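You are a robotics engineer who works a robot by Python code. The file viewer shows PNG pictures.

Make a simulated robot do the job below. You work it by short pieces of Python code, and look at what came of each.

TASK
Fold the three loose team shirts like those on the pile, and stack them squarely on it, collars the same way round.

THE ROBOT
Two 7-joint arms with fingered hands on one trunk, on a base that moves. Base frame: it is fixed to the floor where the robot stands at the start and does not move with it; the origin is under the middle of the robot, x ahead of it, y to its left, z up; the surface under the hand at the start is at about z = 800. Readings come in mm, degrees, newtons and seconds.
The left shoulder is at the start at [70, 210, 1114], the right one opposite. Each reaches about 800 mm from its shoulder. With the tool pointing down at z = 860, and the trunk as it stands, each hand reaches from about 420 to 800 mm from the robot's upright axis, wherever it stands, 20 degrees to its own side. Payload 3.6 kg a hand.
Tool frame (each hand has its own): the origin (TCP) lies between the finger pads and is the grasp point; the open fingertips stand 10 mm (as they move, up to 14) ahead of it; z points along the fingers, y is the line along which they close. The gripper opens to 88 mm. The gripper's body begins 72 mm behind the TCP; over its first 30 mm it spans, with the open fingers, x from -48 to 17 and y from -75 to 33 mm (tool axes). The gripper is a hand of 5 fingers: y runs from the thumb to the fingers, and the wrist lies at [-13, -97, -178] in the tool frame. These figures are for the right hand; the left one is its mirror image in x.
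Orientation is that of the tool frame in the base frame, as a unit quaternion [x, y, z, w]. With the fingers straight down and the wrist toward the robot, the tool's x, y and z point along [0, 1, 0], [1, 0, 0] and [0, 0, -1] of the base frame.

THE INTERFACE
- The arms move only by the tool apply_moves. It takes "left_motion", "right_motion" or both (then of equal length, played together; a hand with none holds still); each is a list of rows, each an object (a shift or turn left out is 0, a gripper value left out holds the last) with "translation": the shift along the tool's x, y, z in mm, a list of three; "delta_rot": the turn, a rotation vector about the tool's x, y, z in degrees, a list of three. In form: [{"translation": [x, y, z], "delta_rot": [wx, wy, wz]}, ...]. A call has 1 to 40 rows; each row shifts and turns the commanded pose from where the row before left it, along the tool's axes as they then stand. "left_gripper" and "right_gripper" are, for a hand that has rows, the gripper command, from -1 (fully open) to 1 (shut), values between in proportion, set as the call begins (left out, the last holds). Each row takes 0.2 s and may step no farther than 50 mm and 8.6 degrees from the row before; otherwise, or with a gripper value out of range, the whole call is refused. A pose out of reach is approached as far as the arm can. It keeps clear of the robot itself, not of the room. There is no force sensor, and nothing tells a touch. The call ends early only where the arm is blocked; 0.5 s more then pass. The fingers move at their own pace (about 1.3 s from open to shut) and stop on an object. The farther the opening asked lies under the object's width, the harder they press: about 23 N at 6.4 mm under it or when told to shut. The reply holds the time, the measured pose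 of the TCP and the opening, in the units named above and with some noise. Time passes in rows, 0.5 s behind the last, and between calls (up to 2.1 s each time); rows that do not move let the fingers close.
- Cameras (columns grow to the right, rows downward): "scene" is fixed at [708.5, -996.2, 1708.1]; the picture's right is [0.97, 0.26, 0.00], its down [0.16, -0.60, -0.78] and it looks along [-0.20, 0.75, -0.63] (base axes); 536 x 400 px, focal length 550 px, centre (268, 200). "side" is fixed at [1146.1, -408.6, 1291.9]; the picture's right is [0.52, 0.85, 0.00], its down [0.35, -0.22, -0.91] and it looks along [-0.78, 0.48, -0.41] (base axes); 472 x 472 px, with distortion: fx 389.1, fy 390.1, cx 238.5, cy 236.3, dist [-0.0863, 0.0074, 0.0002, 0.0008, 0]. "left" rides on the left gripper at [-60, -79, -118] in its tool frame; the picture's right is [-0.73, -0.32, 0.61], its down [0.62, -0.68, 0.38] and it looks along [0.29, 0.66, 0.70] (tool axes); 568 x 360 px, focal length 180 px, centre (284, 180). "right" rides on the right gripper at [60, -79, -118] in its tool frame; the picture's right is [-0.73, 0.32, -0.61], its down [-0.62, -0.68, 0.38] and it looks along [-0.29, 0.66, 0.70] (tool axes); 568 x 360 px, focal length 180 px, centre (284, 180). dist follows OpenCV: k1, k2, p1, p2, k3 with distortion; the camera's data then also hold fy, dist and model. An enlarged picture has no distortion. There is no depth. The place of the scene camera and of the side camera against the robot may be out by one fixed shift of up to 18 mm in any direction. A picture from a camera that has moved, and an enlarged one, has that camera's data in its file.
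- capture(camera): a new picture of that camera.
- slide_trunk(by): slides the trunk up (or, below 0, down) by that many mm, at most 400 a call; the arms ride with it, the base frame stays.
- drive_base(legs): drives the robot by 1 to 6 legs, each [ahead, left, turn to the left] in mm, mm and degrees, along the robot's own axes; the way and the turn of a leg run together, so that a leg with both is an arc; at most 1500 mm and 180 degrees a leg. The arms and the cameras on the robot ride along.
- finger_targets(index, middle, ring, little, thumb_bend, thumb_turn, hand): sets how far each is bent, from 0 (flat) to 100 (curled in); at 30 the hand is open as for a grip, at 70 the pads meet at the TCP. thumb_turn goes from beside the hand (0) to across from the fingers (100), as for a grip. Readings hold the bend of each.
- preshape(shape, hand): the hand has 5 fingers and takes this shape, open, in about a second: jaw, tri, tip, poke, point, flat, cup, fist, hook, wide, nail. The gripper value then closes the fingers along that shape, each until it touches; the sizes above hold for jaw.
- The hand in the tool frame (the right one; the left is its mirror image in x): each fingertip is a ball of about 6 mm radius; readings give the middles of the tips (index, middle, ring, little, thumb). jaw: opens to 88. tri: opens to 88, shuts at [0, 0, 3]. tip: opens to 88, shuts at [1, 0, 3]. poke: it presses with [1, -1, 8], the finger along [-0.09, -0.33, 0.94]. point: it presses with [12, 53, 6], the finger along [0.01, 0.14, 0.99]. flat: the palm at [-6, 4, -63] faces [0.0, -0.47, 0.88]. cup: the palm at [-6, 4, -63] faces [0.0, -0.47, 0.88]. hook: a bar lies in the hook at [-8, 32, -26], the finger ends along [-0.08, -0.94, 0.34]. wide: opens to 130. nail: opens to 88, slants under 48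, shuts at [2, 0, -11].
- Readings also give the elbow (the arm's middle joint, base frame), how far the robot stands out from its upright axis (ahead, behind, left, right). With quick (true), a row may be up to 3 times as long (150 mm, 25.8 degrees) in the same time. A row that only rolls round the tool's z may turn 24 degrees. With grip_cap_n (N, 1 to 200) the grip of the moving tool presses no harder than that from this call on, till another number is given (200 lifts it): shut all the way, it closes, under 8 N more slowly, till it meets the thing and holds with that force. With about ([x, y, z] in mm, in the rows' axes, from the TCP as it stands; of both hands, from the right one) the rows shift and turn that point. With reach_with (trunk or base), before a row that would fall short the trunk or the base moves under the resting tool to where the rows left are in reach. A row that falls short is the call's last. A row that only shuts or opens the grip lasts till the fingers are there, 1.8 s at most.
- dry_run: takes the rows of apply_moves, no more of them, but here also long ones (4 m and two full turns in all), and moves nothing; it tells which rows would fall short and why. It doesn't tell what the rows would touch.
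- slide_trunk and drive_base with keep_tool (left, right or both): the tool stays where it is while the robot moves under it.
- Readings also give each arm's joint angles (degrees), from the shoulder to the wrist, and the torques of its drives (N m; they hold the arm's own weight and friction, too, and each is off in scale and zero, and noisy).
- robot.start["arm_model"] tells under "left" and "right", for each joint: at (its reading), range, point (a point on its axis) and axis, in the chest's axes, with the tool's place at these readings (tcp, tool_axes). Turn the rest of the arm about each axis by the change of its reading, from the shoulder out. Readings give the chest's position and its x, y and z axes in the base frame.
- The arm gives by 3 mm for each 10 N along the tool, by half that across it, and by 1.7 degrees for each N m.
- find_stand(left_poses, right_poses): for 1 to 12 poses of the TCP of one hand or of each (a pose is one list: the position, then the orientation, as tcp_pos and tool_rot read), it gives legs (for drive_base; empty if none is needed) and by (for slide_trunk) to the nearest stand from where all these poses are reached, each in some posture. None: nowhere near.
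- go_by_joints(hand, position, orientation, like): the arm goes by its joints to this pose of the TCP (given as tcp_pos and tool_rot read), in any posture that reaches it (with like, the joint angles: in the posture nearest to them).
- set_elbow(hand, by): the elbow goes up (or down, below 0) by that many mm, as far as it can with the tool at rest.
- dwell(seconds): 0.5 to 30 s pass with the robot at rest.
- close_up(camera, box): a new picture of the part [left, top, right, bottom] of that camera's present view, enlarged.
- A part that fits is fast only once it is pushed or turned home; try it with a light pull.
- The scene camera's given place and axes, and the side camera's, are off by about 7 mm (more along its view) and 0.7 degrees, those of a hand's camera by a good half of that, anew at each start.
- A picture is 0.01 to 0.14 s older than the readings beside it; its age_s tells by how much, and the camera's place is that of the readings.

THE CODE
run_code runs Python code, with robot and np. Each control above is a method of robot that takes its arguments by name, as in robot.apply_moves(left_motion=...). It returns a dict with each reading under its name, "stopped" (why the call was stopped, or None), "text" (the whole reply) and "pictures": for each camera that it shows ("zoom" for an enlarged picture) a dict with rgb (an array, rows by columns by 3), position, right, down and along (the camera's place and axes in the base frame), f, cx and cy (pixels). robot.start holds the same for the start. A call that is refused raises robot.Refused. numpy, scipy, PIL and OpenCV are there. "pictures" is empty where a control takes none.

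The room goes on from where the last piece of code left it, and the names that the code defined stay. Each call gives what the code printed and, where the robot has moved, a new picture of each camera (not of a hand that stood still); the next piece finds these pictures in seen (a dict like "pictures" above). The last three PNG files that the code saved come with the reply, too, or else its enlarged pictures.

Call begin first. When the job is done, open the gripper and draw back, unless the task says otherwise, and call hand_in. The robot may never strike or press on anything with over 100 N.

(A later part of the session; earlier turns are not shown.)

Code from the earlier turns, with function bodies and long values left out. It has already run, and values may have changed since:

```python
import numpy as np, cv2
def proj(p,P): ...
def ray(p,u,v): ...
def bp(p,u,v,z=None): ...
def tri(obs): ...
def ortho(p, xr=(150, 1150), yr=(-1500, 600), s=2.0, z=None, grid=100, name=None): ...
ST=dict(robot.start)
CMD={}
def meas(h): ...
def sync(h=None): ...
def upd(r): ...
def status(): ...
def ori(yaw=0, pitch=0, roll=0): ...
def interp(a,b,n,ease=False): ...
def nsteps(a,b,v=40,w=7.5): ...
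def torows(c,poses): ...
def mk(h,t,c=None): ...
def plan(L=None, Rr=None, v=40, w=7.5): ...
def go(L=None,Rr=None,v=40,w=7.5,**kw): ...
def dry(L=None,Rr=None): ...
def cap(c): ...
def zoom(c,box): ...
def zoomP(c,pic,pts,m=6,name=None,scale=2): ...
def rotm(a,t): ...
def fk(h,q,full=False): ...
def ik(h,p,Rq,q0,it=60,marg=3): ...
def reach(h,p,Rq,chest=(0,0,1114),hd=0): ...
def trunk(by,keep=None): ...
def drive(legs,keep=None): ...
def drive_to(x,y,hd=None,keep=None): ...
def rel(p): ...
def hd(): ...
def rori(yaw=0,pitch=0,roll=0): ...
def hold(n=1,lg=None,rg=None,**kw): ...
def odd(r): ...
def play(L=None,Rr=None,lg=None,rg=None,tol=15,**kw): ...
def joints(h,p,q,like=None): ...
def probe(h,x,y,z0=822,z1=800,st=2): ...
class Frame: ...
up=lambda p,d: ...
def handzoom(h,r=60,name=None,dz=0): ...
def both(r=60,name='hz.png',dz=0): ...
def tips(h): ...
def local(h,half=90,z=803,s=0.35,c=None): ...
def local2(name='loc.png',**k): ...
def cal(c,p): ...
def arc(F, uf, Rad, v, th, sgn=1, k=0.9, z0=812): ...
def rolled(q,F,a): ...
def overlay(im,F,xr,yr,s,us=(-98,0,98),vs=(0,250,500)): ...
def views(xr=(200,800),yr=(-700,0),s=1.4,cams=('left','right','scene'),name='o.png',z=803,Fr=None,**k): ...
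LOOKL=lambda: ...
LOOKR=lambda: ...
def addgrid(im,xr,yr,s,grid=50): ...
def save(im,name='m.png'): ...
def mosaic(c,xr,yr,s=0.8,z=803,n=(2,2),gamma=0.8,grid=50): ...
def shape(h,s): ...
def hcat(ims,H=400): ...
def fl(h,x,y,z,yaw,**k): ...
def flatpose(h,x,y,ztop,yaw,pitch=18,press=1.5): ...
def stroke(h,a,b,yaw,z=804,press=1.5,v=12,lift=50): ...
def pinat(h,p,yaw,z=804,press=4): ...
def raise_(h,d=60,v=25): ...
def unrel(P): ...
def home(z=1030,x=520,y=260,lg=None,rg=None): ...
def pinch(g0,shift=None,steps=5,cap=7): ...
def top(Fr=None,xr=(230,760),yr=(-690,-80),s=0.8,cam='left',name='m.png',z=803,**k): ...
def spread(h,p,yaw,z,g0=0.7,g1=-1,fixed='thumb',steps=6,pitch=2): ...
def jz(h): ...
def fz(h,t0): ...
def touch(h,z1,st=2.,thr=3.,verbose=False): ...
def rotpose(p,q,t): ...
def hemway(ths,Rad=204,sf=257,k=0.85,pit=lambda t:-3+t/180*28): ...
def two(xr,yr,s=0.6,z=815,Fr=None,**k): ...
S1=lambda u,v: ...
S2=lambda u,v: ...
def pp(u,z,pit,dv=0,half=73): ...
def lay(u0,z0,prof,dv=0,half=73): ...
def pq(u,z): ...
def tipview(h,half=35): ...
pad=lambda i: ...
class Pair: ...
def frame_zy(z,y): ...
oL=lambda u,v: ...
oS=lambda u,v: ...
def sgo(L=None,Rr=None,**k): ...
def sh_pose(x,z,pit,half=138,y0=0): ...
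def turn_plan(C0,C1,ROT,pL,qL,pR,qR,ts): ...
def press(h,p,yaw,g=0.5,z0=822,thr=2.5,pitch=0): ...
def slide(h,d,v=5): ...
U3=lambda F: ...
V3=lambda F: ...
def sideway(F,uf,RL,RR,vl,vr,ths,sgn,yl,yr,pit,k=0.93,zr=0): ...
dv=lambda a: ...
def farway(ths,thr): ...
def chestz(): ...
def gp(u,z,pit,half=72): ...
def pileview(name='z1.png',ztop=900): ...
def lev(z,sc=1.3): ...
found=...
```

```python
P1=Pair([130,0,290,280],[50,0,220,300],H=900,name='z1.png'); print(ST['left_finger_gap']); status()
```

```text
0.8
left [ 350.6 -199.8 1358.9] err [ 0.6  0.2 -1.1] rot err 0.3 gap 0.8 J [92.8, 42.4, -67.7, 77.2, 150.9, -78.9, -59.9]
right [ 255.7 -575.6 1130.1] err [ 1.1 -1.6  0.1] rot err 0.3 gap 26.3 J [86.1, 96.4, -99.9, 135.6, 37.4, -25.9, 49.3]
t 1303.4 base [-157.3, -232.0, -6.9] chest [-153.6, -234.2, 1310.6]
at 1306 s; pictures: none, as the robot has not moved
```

View /workdir/runs/start0/z1.png

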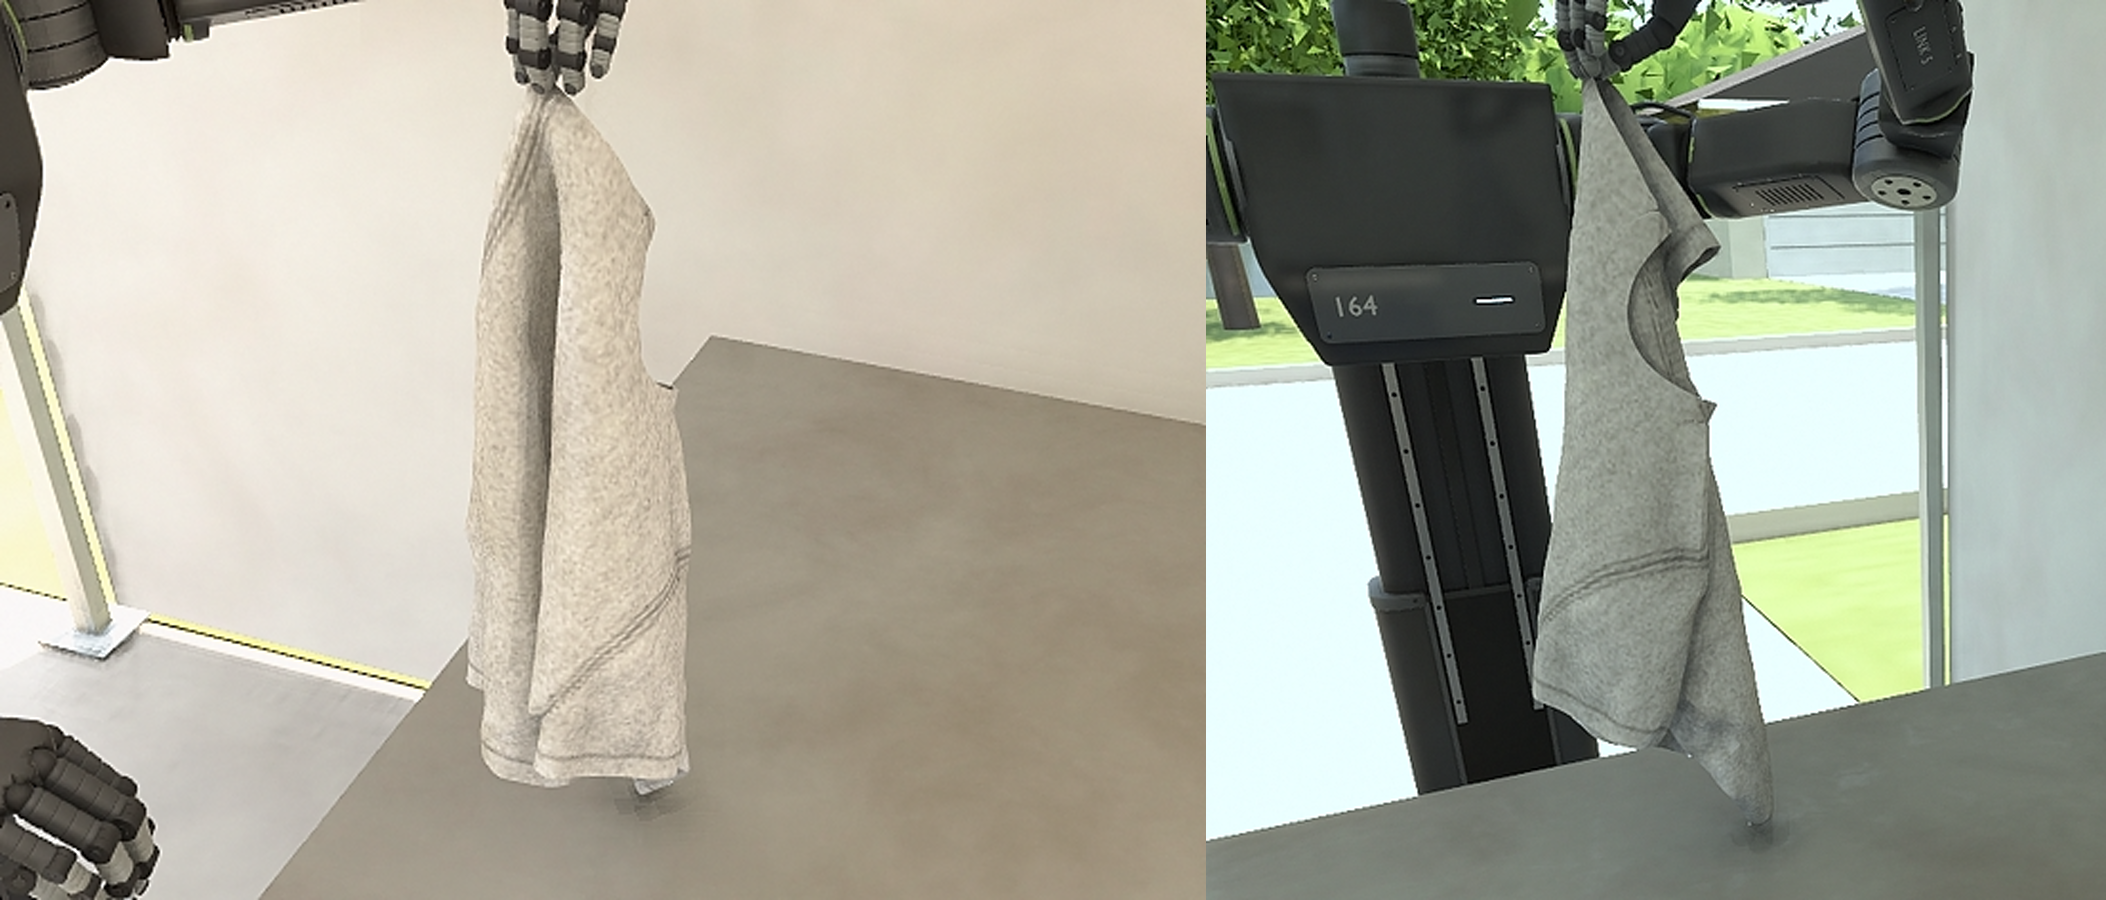

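```python
sgo(L=[([420,-180,1360],ori(-60,38)),([440,-190,1360],ori(-10,38)),([440,-190,1360],ori(25,38))],v=20,w=5); hold(5,lg=1)
sgo(Rr=[([300,-480,1220],ori(40,45))])
P1=Pair([190,0,310,150],[80,0,220,160],H=700,name='z1.png'); print(ST['left_finger_gap'])
```

```text
0.8
at 1319 s; pictures: scene, right, left, side, z1.png
```

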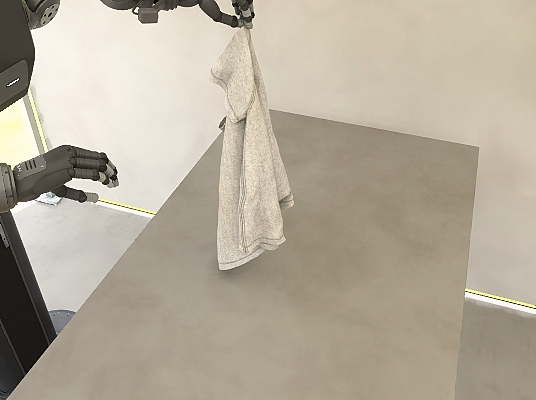

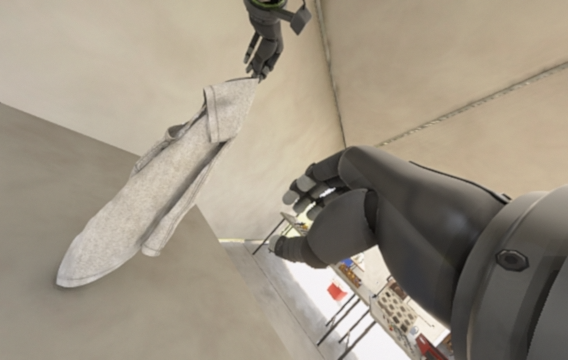

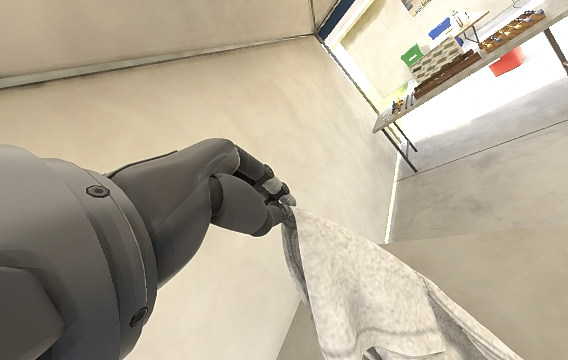

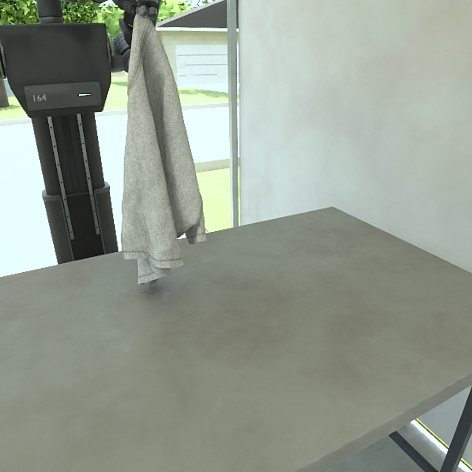

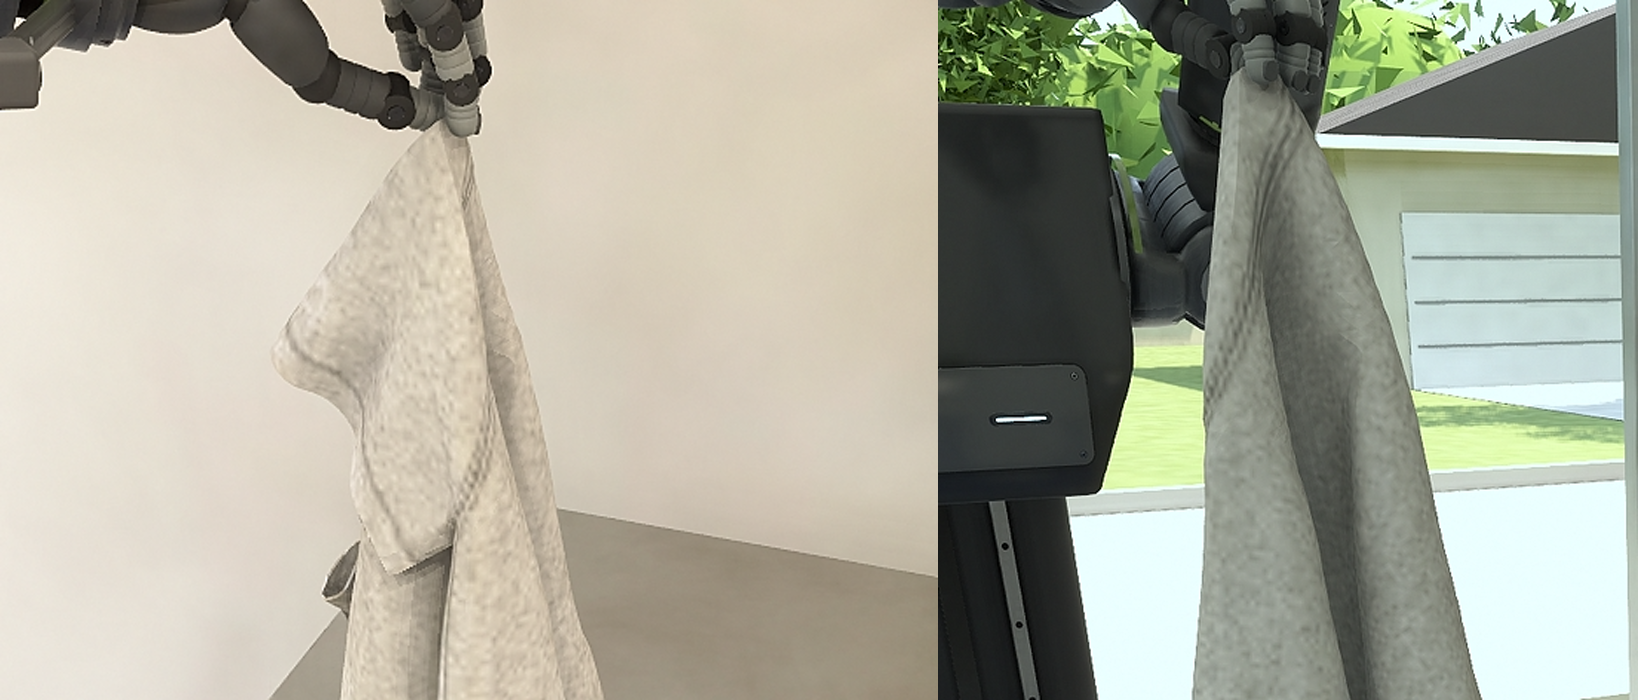

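```python
trunk(60)
sgo(L=[([450,-190,1365],ori(40,18))],v=15,w=4); hold(5,lg=1)
sa=cal('scene',zoom('scene',[190,0,300,140]))
pr_=cap('right'); c=proj(pr_,np.array([420,-200,1290.])); print(c)
sb=zoom('right',[c[0]-60,c[1]-50,c[0]+60,c[1]+50])
ka=700/sa['rgb'].shape[0]; kb=700/sb['rgb'].shape[0]; offx=int(700*sa['rgb'].shape[1]/sa['rgb'].shape[0])
save(np.hstack([cv2.resize(i['rgb'],(int(700*i['rgb'].shape[1]/i['rgb'].shape[0]),700),interpolation=cv2.INTER_CUBIC) for i in (sa,sb)]),'z1.png')
def t2(p,q,n=''):
    X,e=tri([(sa,p[0]/ka,p[1]/ka),(sb,(q[0]-offx)/kb,q[1]/kb)]); print(n,X.round(),np.round(e,1)); return X
print(ST['left_finger_gap'])
```

```text
[211.38663903 119.54234467]
0.0
at 1325 s; pictures: scene, right, left, side
```

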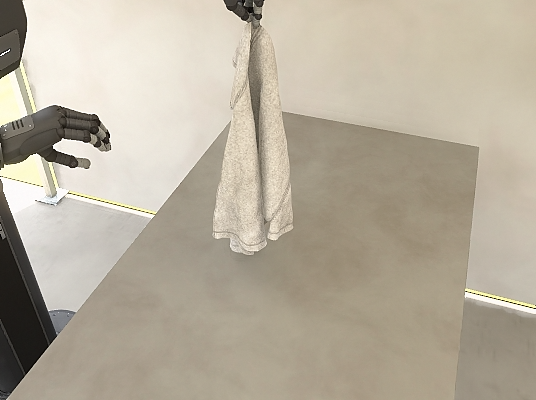

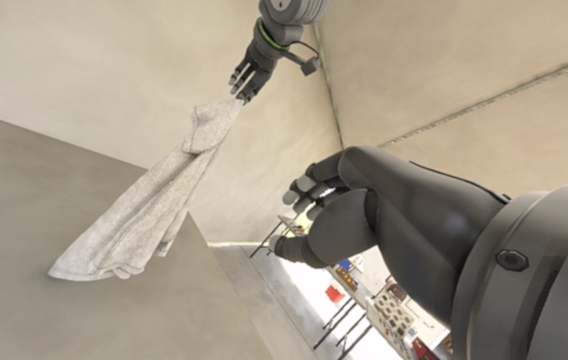

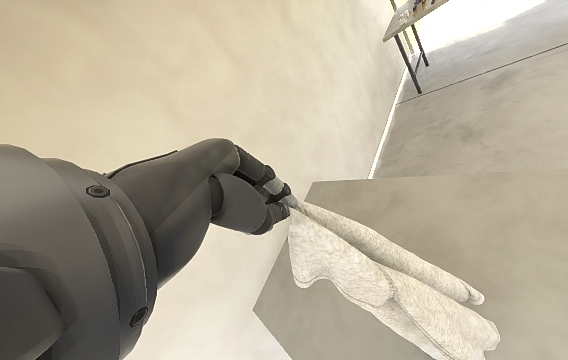

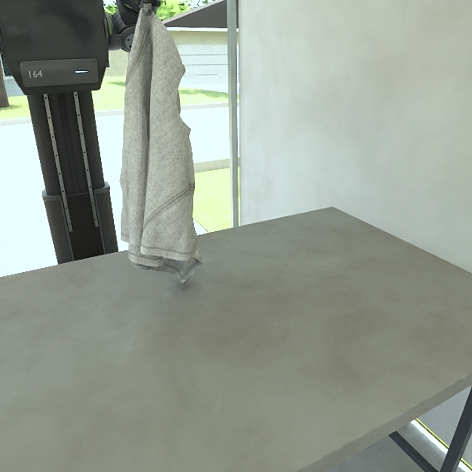

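View /workdir/runs/start0/z1.png

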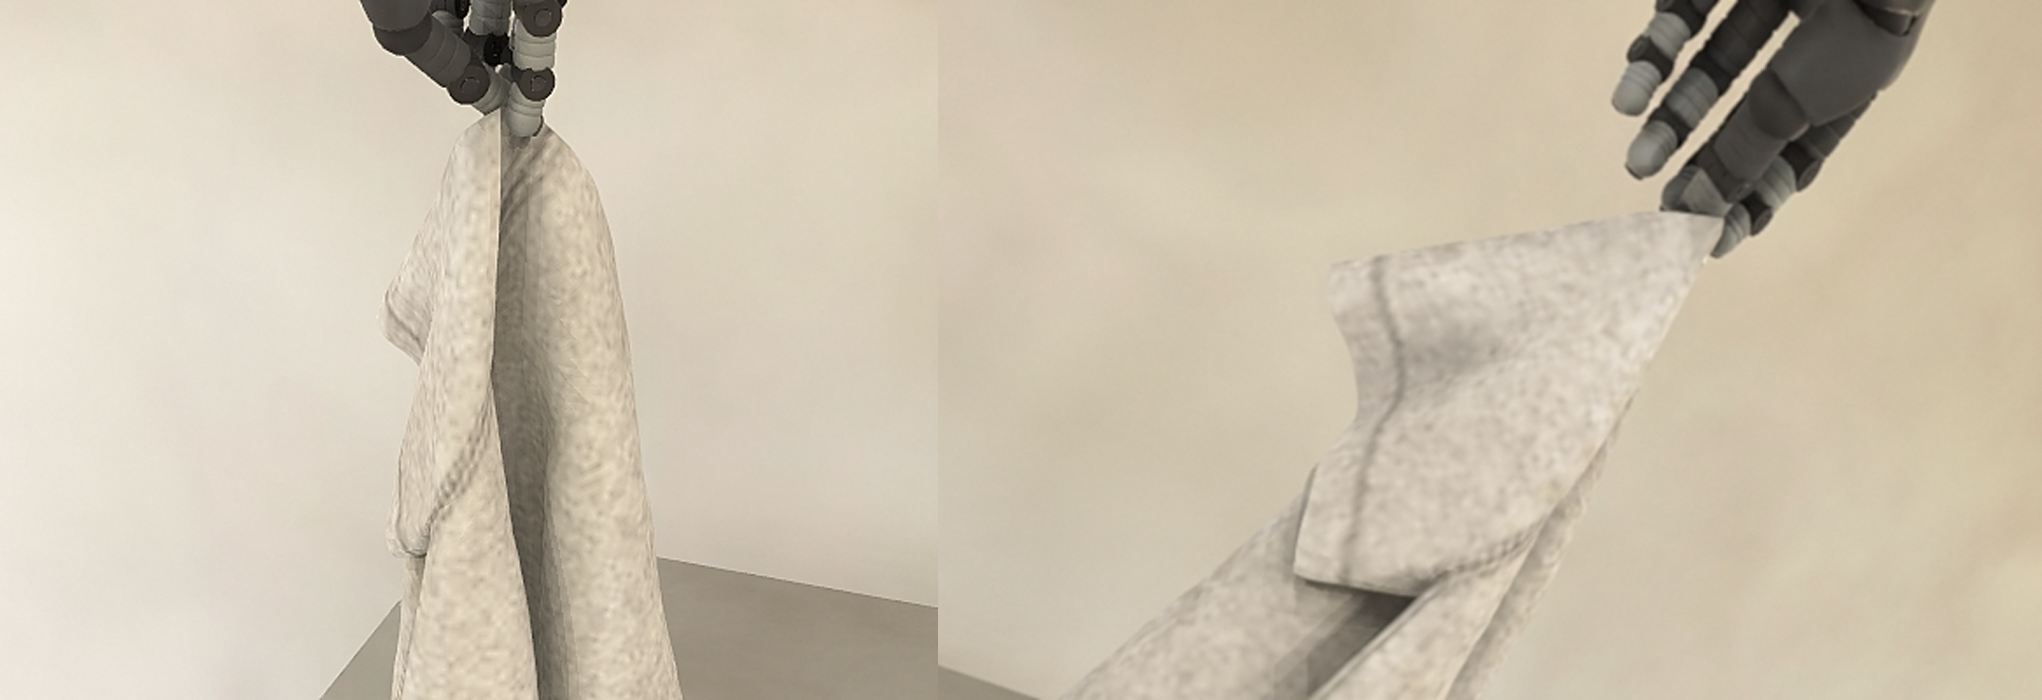

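```python
t2((383,305),(1330,265),'cuff corner'); t2((410,553),(1300,578),'cuff bottom?'); t2((522,125),(1722,245),'index tip'); print(tips('left').round())
P1=Pair([190,0,300,140],[100,0,220,150],H=600,name='z3.png')
def hs(h,a,tilt=0):
    z=np.array([np.cos(np.radians(a))*np.cos(np.radians(tilt)),np.sin(np.radians(a))*np.cos(np.radians(tilt)),-np.sin(np.radians(tilt))])
    y=np.array([np.sin(np.radians(a)),-np.cos(np.radians(a)),0])*(1 if h=='right' else -1)
    return frame_zy(z,y),z
for a in (20,35,50):
    q,z=hs('right',a,0); T=np.array([455,-190,1300.])
    PL,PR=plan(None,[(T-z*130+[0,-60,0],q),(T-z*110,q),(T,q)],v=120,w=20)
    print(a,dry(None,PR)['text'].split('fingertips')[0][:400])
```

```text
cuff corner [ 400. -153. 1275.] [3.3 3.3]
cuff bottom? [ 422. -198. 1199.] [2.8 2.8]
index tip [ 466. -193. 1363.] [1.9 1.9]
[[ 458. -191. 1365.]
 [ 448. -178. 1365.]
 [ 436. -170. 1366.]
 [ 427. -162. 1376.]
 [ 450. -186. 1367.]]
20 right hand would fall short: row 7, 8 (row 7: the arm would meet the robot's body; short by 18.0 mm and 0.0 degrees; another posture of the arm reaches the last pose; with reach_with the robot looks for a place from which the rows are in reach)
right 
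35 every row is in reach
right 
50 every row is in reach
right
at 1327 s; pictures: scene, side, z3.png
```

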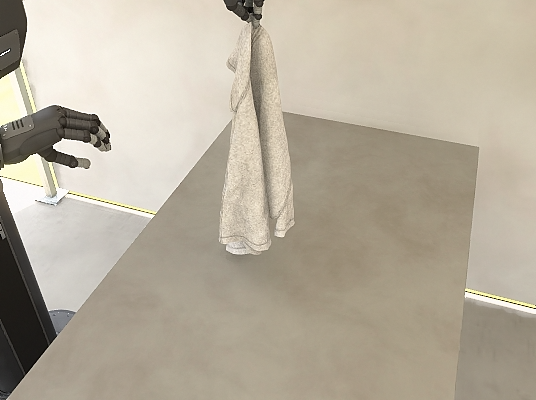

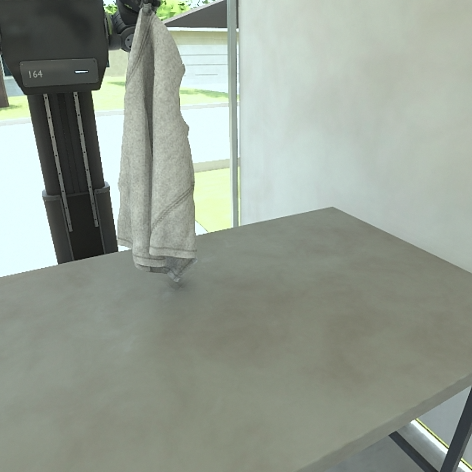

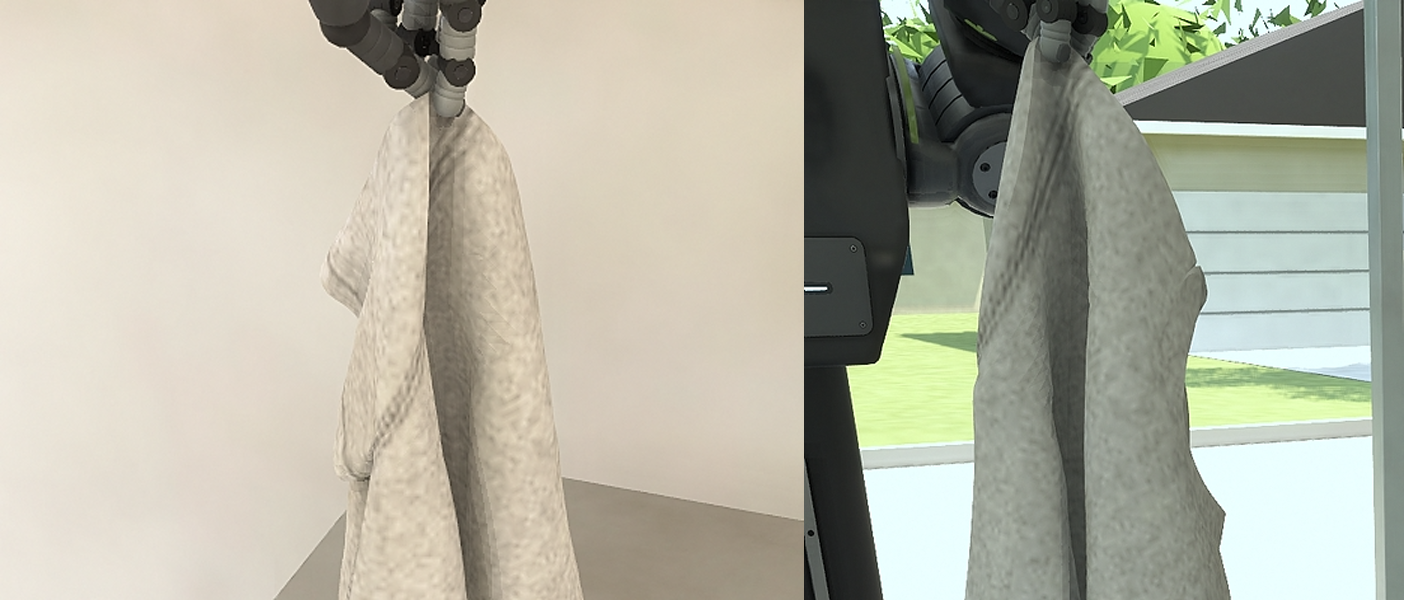

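```python
q,z=hs('right',40,0); T=np.array([453,-177,1311.])
sgo(Rr=[(T-z*140+[0,-60,0],q),(T-z*100,q)],rg=-1,grip_cap_n=15)
sgo(Rr=[(T,q)],v=20)
P1=Pair([170,0,300,140],[80,0,220,150],H=600,name='z4.png'); print(ST['left_finger_gap'])
```

```text
0.0
at 1334 s; pictures: scene, right, side, z4.png
```

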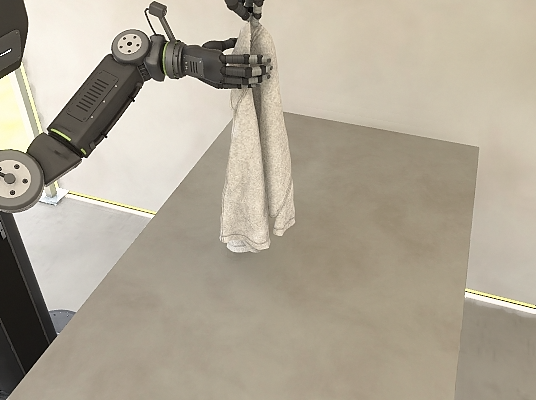

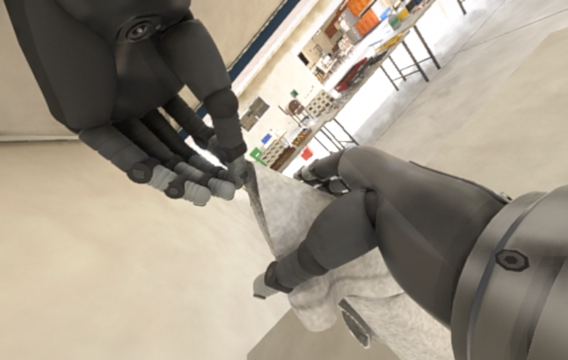

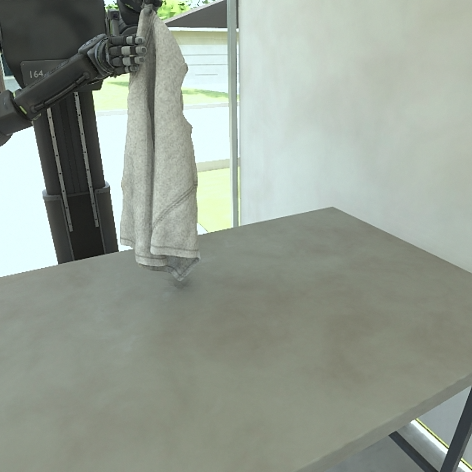

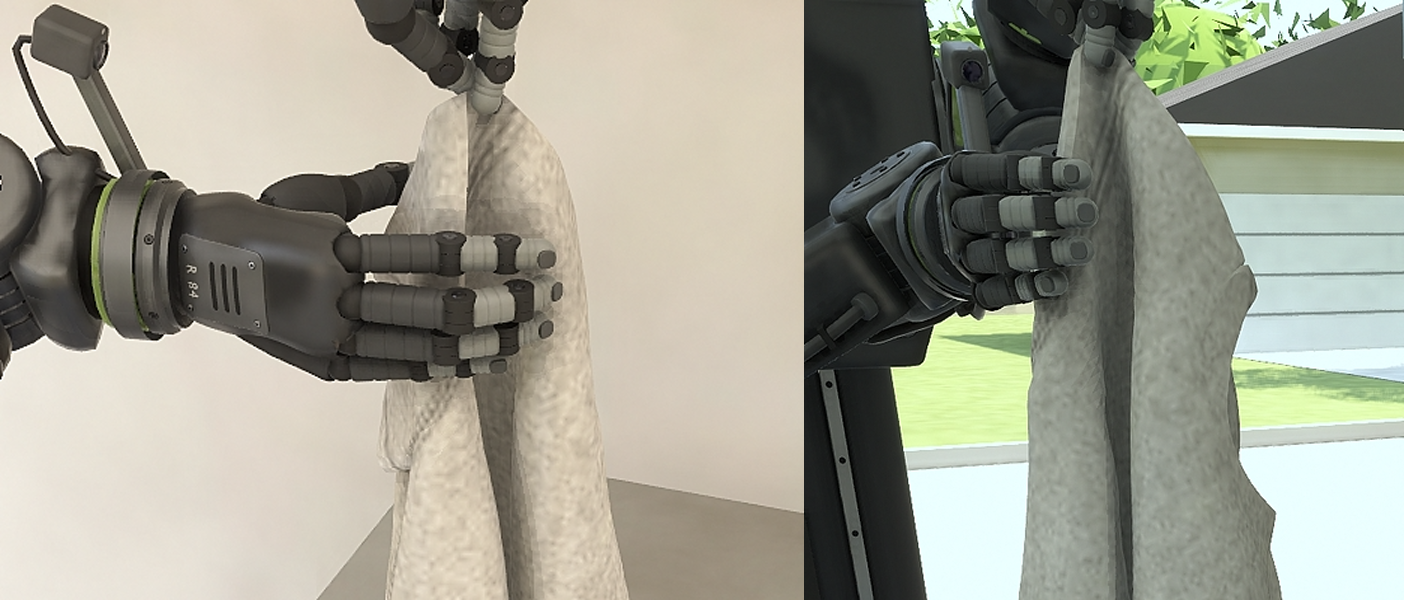

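```python
hold(8,rg=1,grip_cap_n=15); print(ST['right_finger_gap'])
assert ST['right_finger_gap']>0.4
hold(4,lg=0.0); go(L=[up(CMD['left'][0],30)],v=15)
sgo(L=[([430,-60,1400],ori(10,25)),([400,60,1330],ori(-10,30))])
q,z=hs('right',80,0)
sgo(Rr=[([450,-230,1325],hs('right',60,0)[0]),([440,-280,1330],q)],v=15,w=4); hold(8,rg=1)
print(ST['right_finger_gap'])
P1=Pair([160,0,330,290],[30,0,220,310],H=850,name='z5.png')
```

```text
2.2
Traceback (most recent call last):
  File "code201", line 6, in <module>
    sgo(Rr=[([450,-230,1325],hs('right',60,0)[0]),([440,-280,1330],q)],v=15,w=4); hold(8,rg=1)
    ~~~^^^^^^^^^^^^^^^^^^^^^^^^^^^^^^^^^^^^^^^^^^^^^^^^^^^^^^^^^^^^^^^^^^^^^^^^^
  File "code114", line 6, in sgo
    if not t.startswith('every'): raise RuntimeError('DRY: '+t.split('fingertips')[0][:500])
                                  ^^^^^^^^^^^^^^^^^^^^^^^^^^^^^^^^^^^^^^^^^^^^^^^^^^^^^^^^^^
RuntimeError: DRY: right hand would fall short: row 2, 3 (row 2: joint 5 at its end (1 is at the shoulder); short by 23.0 mm and 9.0 degrees; another posture of the arm reaches the last pose; with reach_with the robot looks for a place from which the rows are in reach)
right
at 1344 s; pictures: scene, right, left, side
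```

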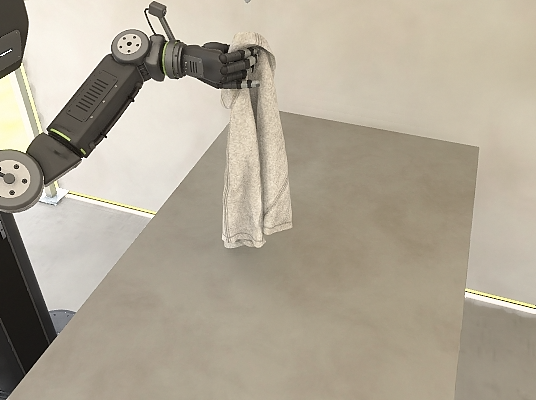

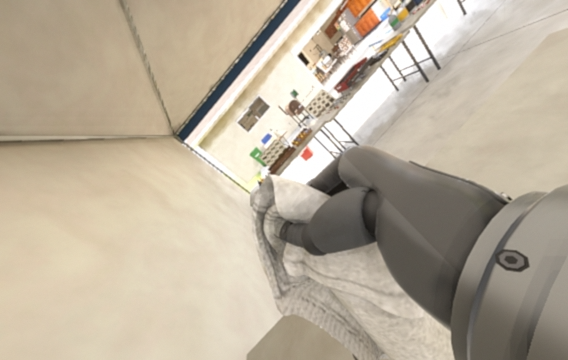

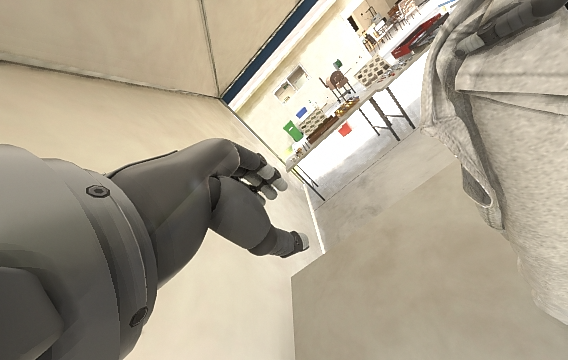

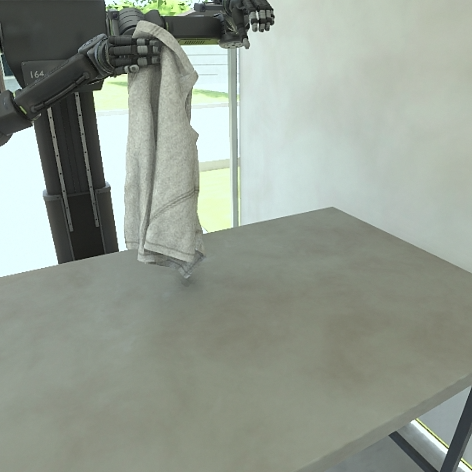

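```python
status()
q,z=hs('left',-90,0)
PL,_=plan([([470,90,1200],ori(-45,45)),([470,20,1040],q)],None,v=120,w=20); print(dry(PL,None)['text'][:400])
sgo(L=[([470,90,1200],ori(-45,45)),([470,20,1040],q)],lg=0.2)
def pairz(c1,b1,c2,b2,H=700,name='z6.png'):
    global sa,sb,ka,kb,offx
    sa=cal(c1,zoom(c1,b1)); sb=cal(c2,zoom(c2,b2))
    ka=H/sa['rgb'].shape[0]; kb=H/sb['rgb'].shape[0]; offx=int(H*sa['rgb'].shape[1]/sa['rgb'].shape[0])
    save(np.hstack([cv2.resize(i['rgb'],(int(H*i['rgb'].shape[1]/i['rgb'].shape[0]),H),interpolation=cv2.INTER_CUBIC) for i in (sa,sb)]),name)
pairz('side',[110,120,230,290],'left',[200,60,460,340])
```

```text
left [ 402.5   60.  1331.3] err [2.5 0.  1.3] rot err 0.4 gap 43.6 J [138.8, 91.3, -124.8, 125.1, 55.1, -46.6, 45.0]
right [ 451.6 -177.3 1310. ] err [-1.4 -0.3 -1. ] rot err 0.3 gap 0.1 J [48.4, 0.4, -58.9, 98.0, 149.5, 67.2, -30.5]
t 1344.1 base [-157.4, -232.0, -6.9] chest [-154.1, -231.7, 1372.3]
every row is in reach
left fingertips at the last pose, as now bent (base frame): [[499.0, 19.0, 1046.0], [499.0, 19.0, 1032.0], [499.0, 21.0, 1018.0], [501.0, 32.0, 1005.0], [442.0, 19.0, 1041.0]]
at 1352 s; pictures: scene, left, side, z6.png
```

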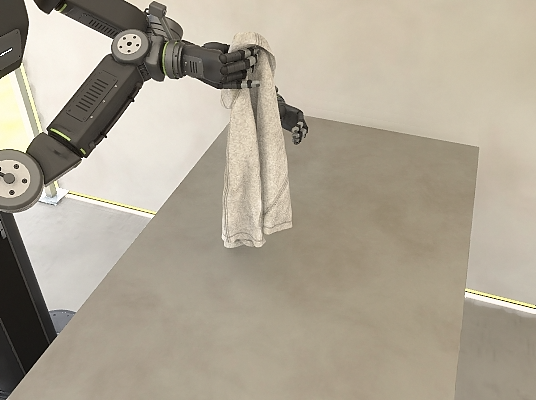

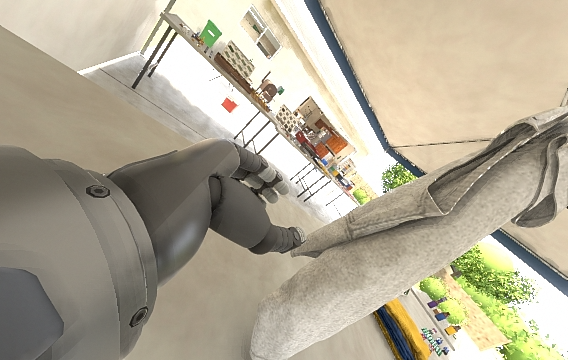

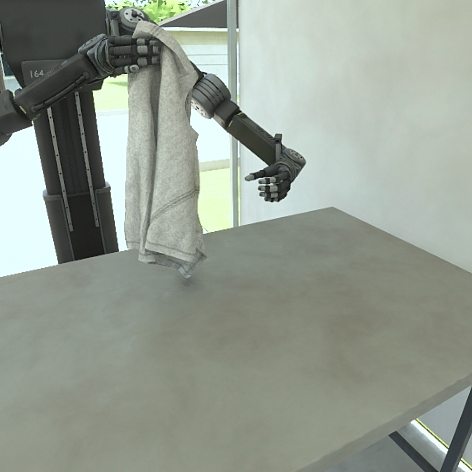

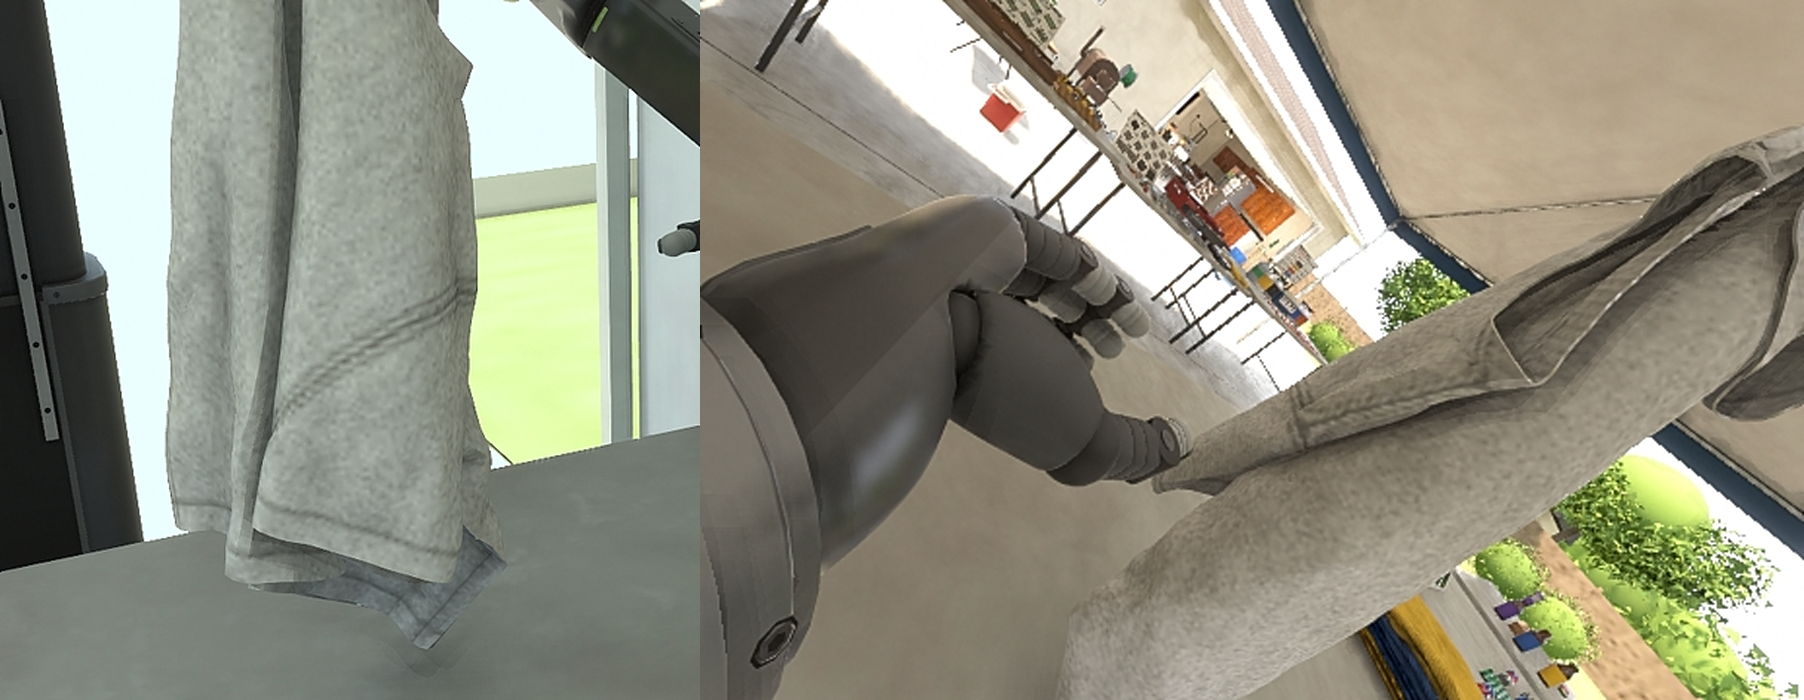

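```python
A=t2((473,293),(1303,420),'armhole top'); t2((472,66),(1533,383),'collar tip'); t2((455,582),(1157,487),'cuff corner')
def atz(pic,u,v,z): return bp(pic,u,v,z)
# rays at the seam's height for the dark gap and the outlines
for n,(u,v) in dict(front_outline=(1300,382),gap=(1310,450),fold_ridge=(1330,520)).items():
    d=ray(sb,(u-offx)/kb,v/kb); o=sb['position']; t=(A[1]-o[1])/d[1]; print(n,(o+t*d).round())
print(sb['position'])
```

```text
armhole top [ 486. -135. 1049.] [0.7 0.7]
collar tip [ 437. -107. 1147.] [1.2 1.2]
cuff corner [ 519. -170.  915.] [3.6 3.6]
front_outline [ 506. -135. 1061.]
gap [ 470. -135. 1043.]
fold_ridge [ 434. -135. 1032.]
[ 391.7  141.8 1100.3]
at 1352 s; pictures: none, as the robot has not moved
```

```python
q,z=hs('left',-92,0)
sgo(L=[([493,-60,1060],q),([492,-100,1060],q)],v=20)
pairz('side',[140,130,260,260],'left',[240,130,440,300],name='z7.png'); print(ST['right_finger_gap'],tips('left').round())
```

```text
0.1 [[ 516. -101. 1066.]
 [ 517. -101. 1052.]
 [ 517.  -99. 1038.]
 [ 519.  -88. 1025.]
 [ 469.  -98. 1060.]]
at 1355 s; pictures: scene, left, side, z7.png
```

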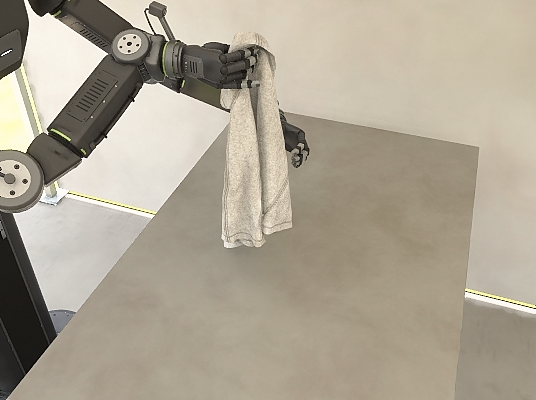

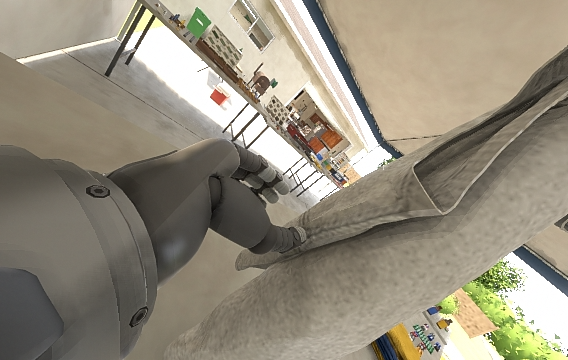

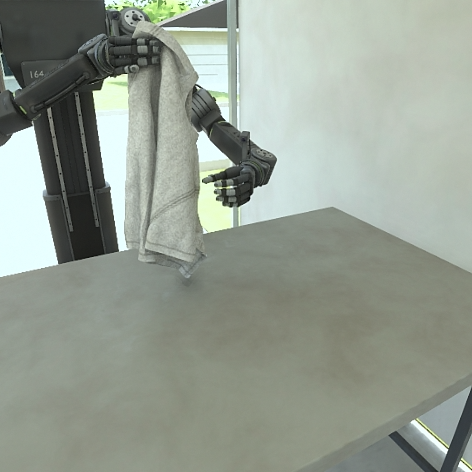

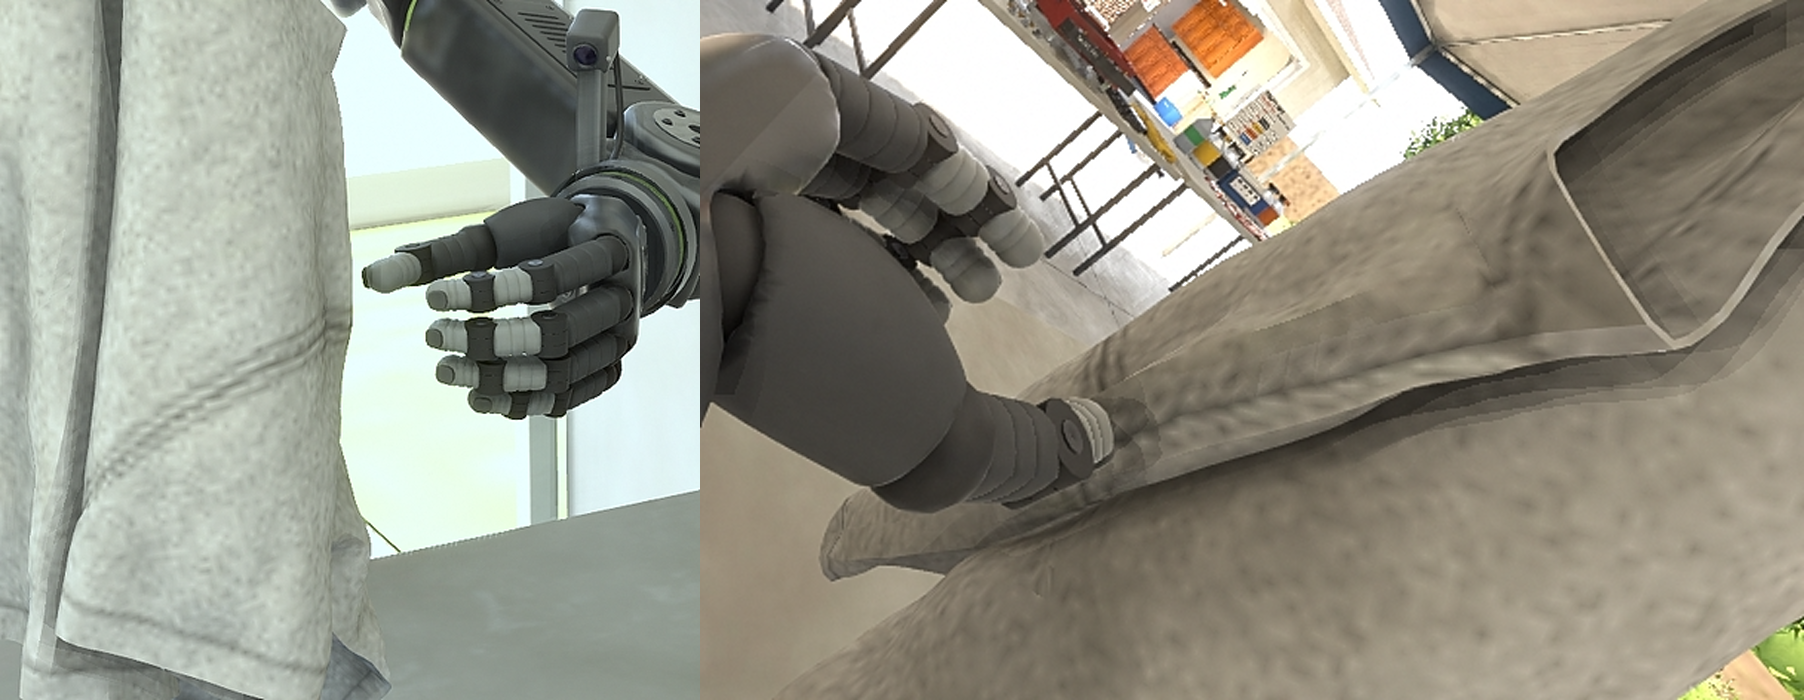

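```python
def cross(o1,p1,o2,d2):
    d1=(p1-o1)/np.linalg.norm(p1-o1); A_=np.zeros((3,3));b=np.zeros(3)
    for o,d in ((o1,d1),(o2,d2)):
        M=np.eye(3)-np.outer(d,d);A_+=M;b+=M@o
    X=np.linalg.solve(A_,b); return X.round(), round(float(np.linalg.norm(np.cross(X-o1,d1))),1)
o1=np.array([391.7,141.8,1100.3]); rr=lambda u,v: ray(sb,(u-offx)/kb,v/kb)
print('gap at seam',cross(o1,np.array([470,-135,1043.]),sb['position'],rr(1105,500)))
print('collar tip',cross(o1,np.array([437,-107,1147.]),sb['position'],rr(1678,345)))
print('front outline at seam',cross(o1,np.array([506,-135,1061.]),sb['position'],rr(1115,335)))
t2((347,30),(1678,345),'collar tip via side'); t2((380,275),(1090,432),'thumb'); t2((350,325),(1110,370),'seam silhouette')
for u,v in ((1200,478),(1300,432),(1400,395)):
    d=rr(u,v);o=sb['position']
    print([(o+(y-o[1])/d[1]*d).round().tolist() for y in (-115,-125,-135)])
```

```text
gap at seam (array([ 469., -130., 1044.]), 0.5)
collar tip (array([ 434.,  -90., 1142.]), 1.7)
front outline at seam (array([ 510., -145., 1059.]), 0.5)
collar tip via side [ 437. -106. 1145.] [2. 2.]
thumb [ 474. -112. 1059.] [3.5 3.5]
seam silhouette [ 500. -141. 1054.] [0.6 0.6]
[[458.0, -115.0, 1072.0], [461.0, -125.0, 1068.0], [464.0, -135.0, 1065.0]]
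[[456.0, -115.0, 1092.0], [458.0, -125.0, 1090.0], [461.0, -135.0, 1088.0]]
[[452.0, -115.0, 1110.0], [455.0, -125.0, 1109.0], [457.0, -135.0, 1109.0]]
at 1355 s; pictures: none, as the robot has not moved
```

```python
q,z=hs('left',-88,0)
go(L=[([488,-108,1058],q)],lg=0.0); go(L=[([488,-134,1058],q),([492,-148,1058],q)],v=8)
pairz('side',[140,130,260,260],'left',[240,130,440,300],name='z7.png')
```

```text
at 1358 s; pictures: scene, left, side, z7.png
```

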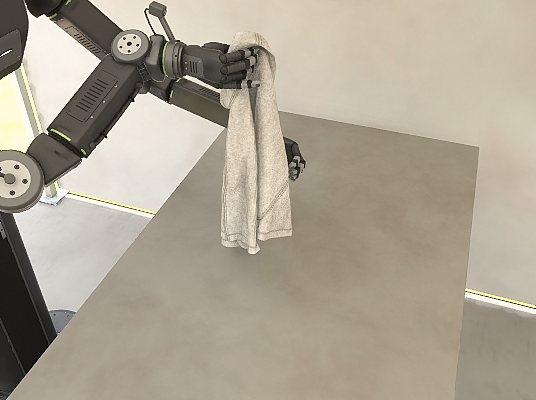

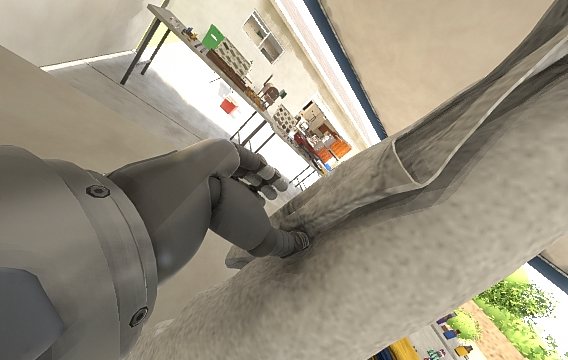

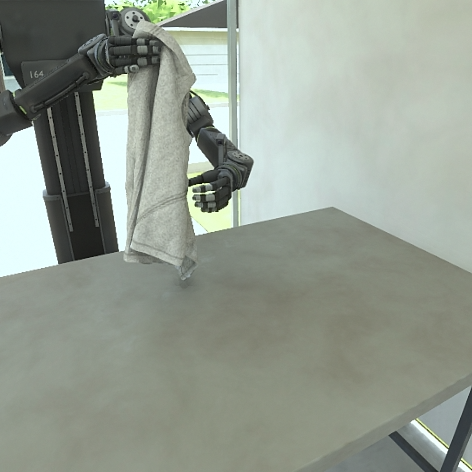

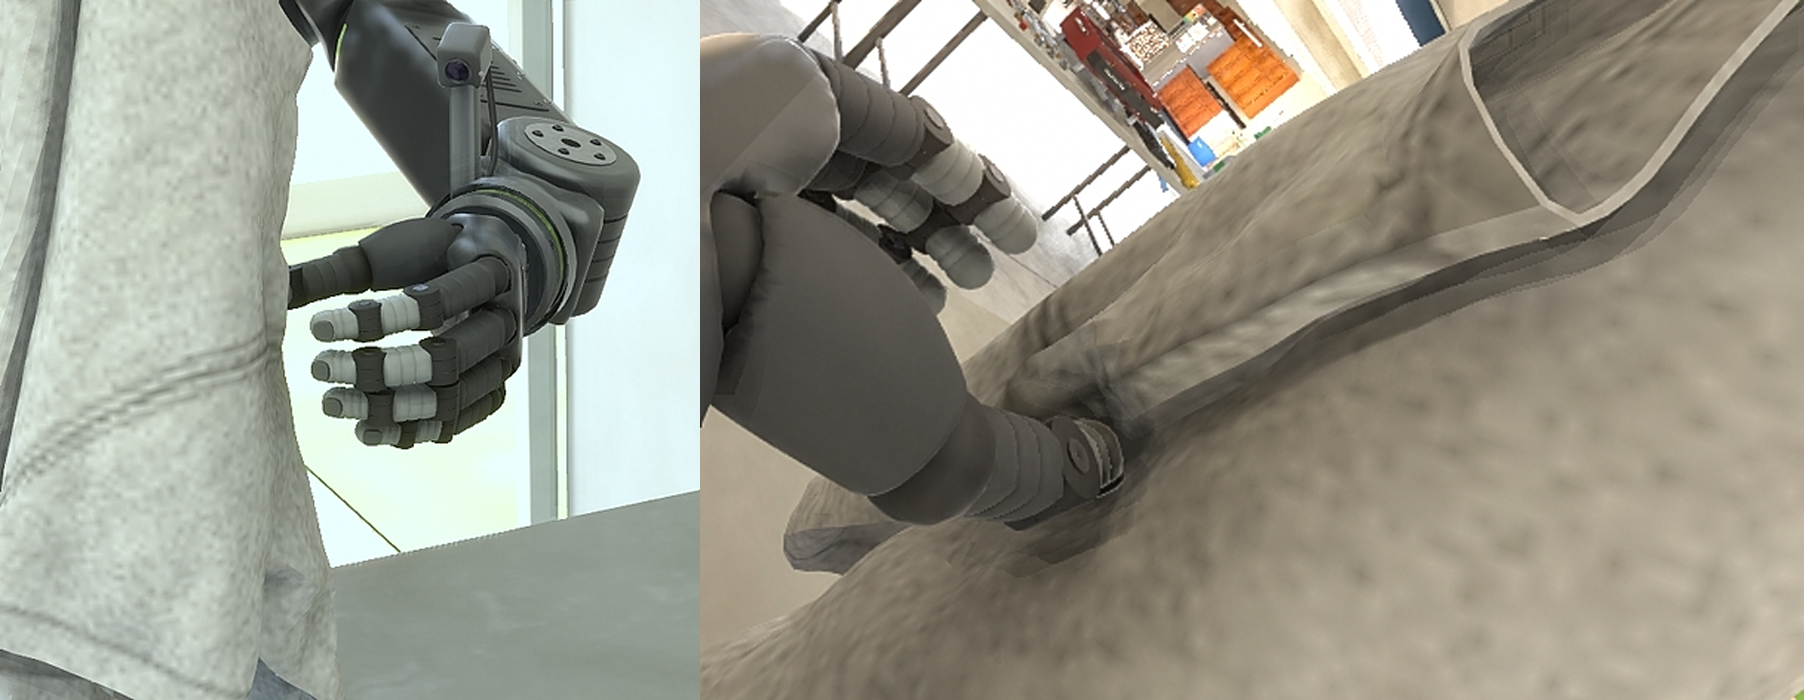

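```python
th=tips('left')[4]
def about_thumb(a,half,ext=0):
    q,z=hs('left',a,0); y=np.array([-np.sin(np.radians(a)),np.cos(np.radians(a)),0])
    return (np.array([th[0],th[1],1058])+y*half-z*2+z*ext,q)
sgo(L=[about_thumb(-102,28),about_thumb(-116,28,3)],v=8,w=4)
for g in (0.2,0.4,0.6,0.8,0.95):
    go(L=[about_thumb(-116,6+22*(1-g)+4*g,3)],lg=g,grip_cap_n=15)
hold(3,lg=1); print(ST['left_finger_gap'])
go(L=[CMD['left'][0]+[25,45,15]],v=10); print(ST['left_finger_gap'],ST['right_finger_gap'])
pairz('side',[140,110,290,270],'left',[240,130,440,300],name='z7.png')
```

```text
Traceback (most recent call last):
  File "code207", line 5, in <module>
    sgo(L=[about_thumb(-102,28),about_thumb(-116,28,3)],v=8,w=4)
    ~~~^^^^^^^^^^^^^^^^^^^^^^^^^^^^^^^^^^^^^^^^^^^^^^^^^^^^^^^^^
  File "code114", line 6, in sgo
    if not t.startswith('every'): raise RuntimeError('DRY: '+t.split('fingertips')[0][:500])
                                  ^^^^^^^^^^^^^^^^^^^^^^^^^^^^^^^^^^^^^^^^^^^^^^^^^^^^^^^^^^
RuntimeError: DRY: left hand would fall short: row 2 (row 2: the arm is stretched; short by 8.0 mm and 12.0 degrees; the last pose is in reach with the trunk moved by -100.0 mm; with reach_with the robot looks for a place from which the rows are in reach)
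left
at 1359 s; pictures: scene, side
```

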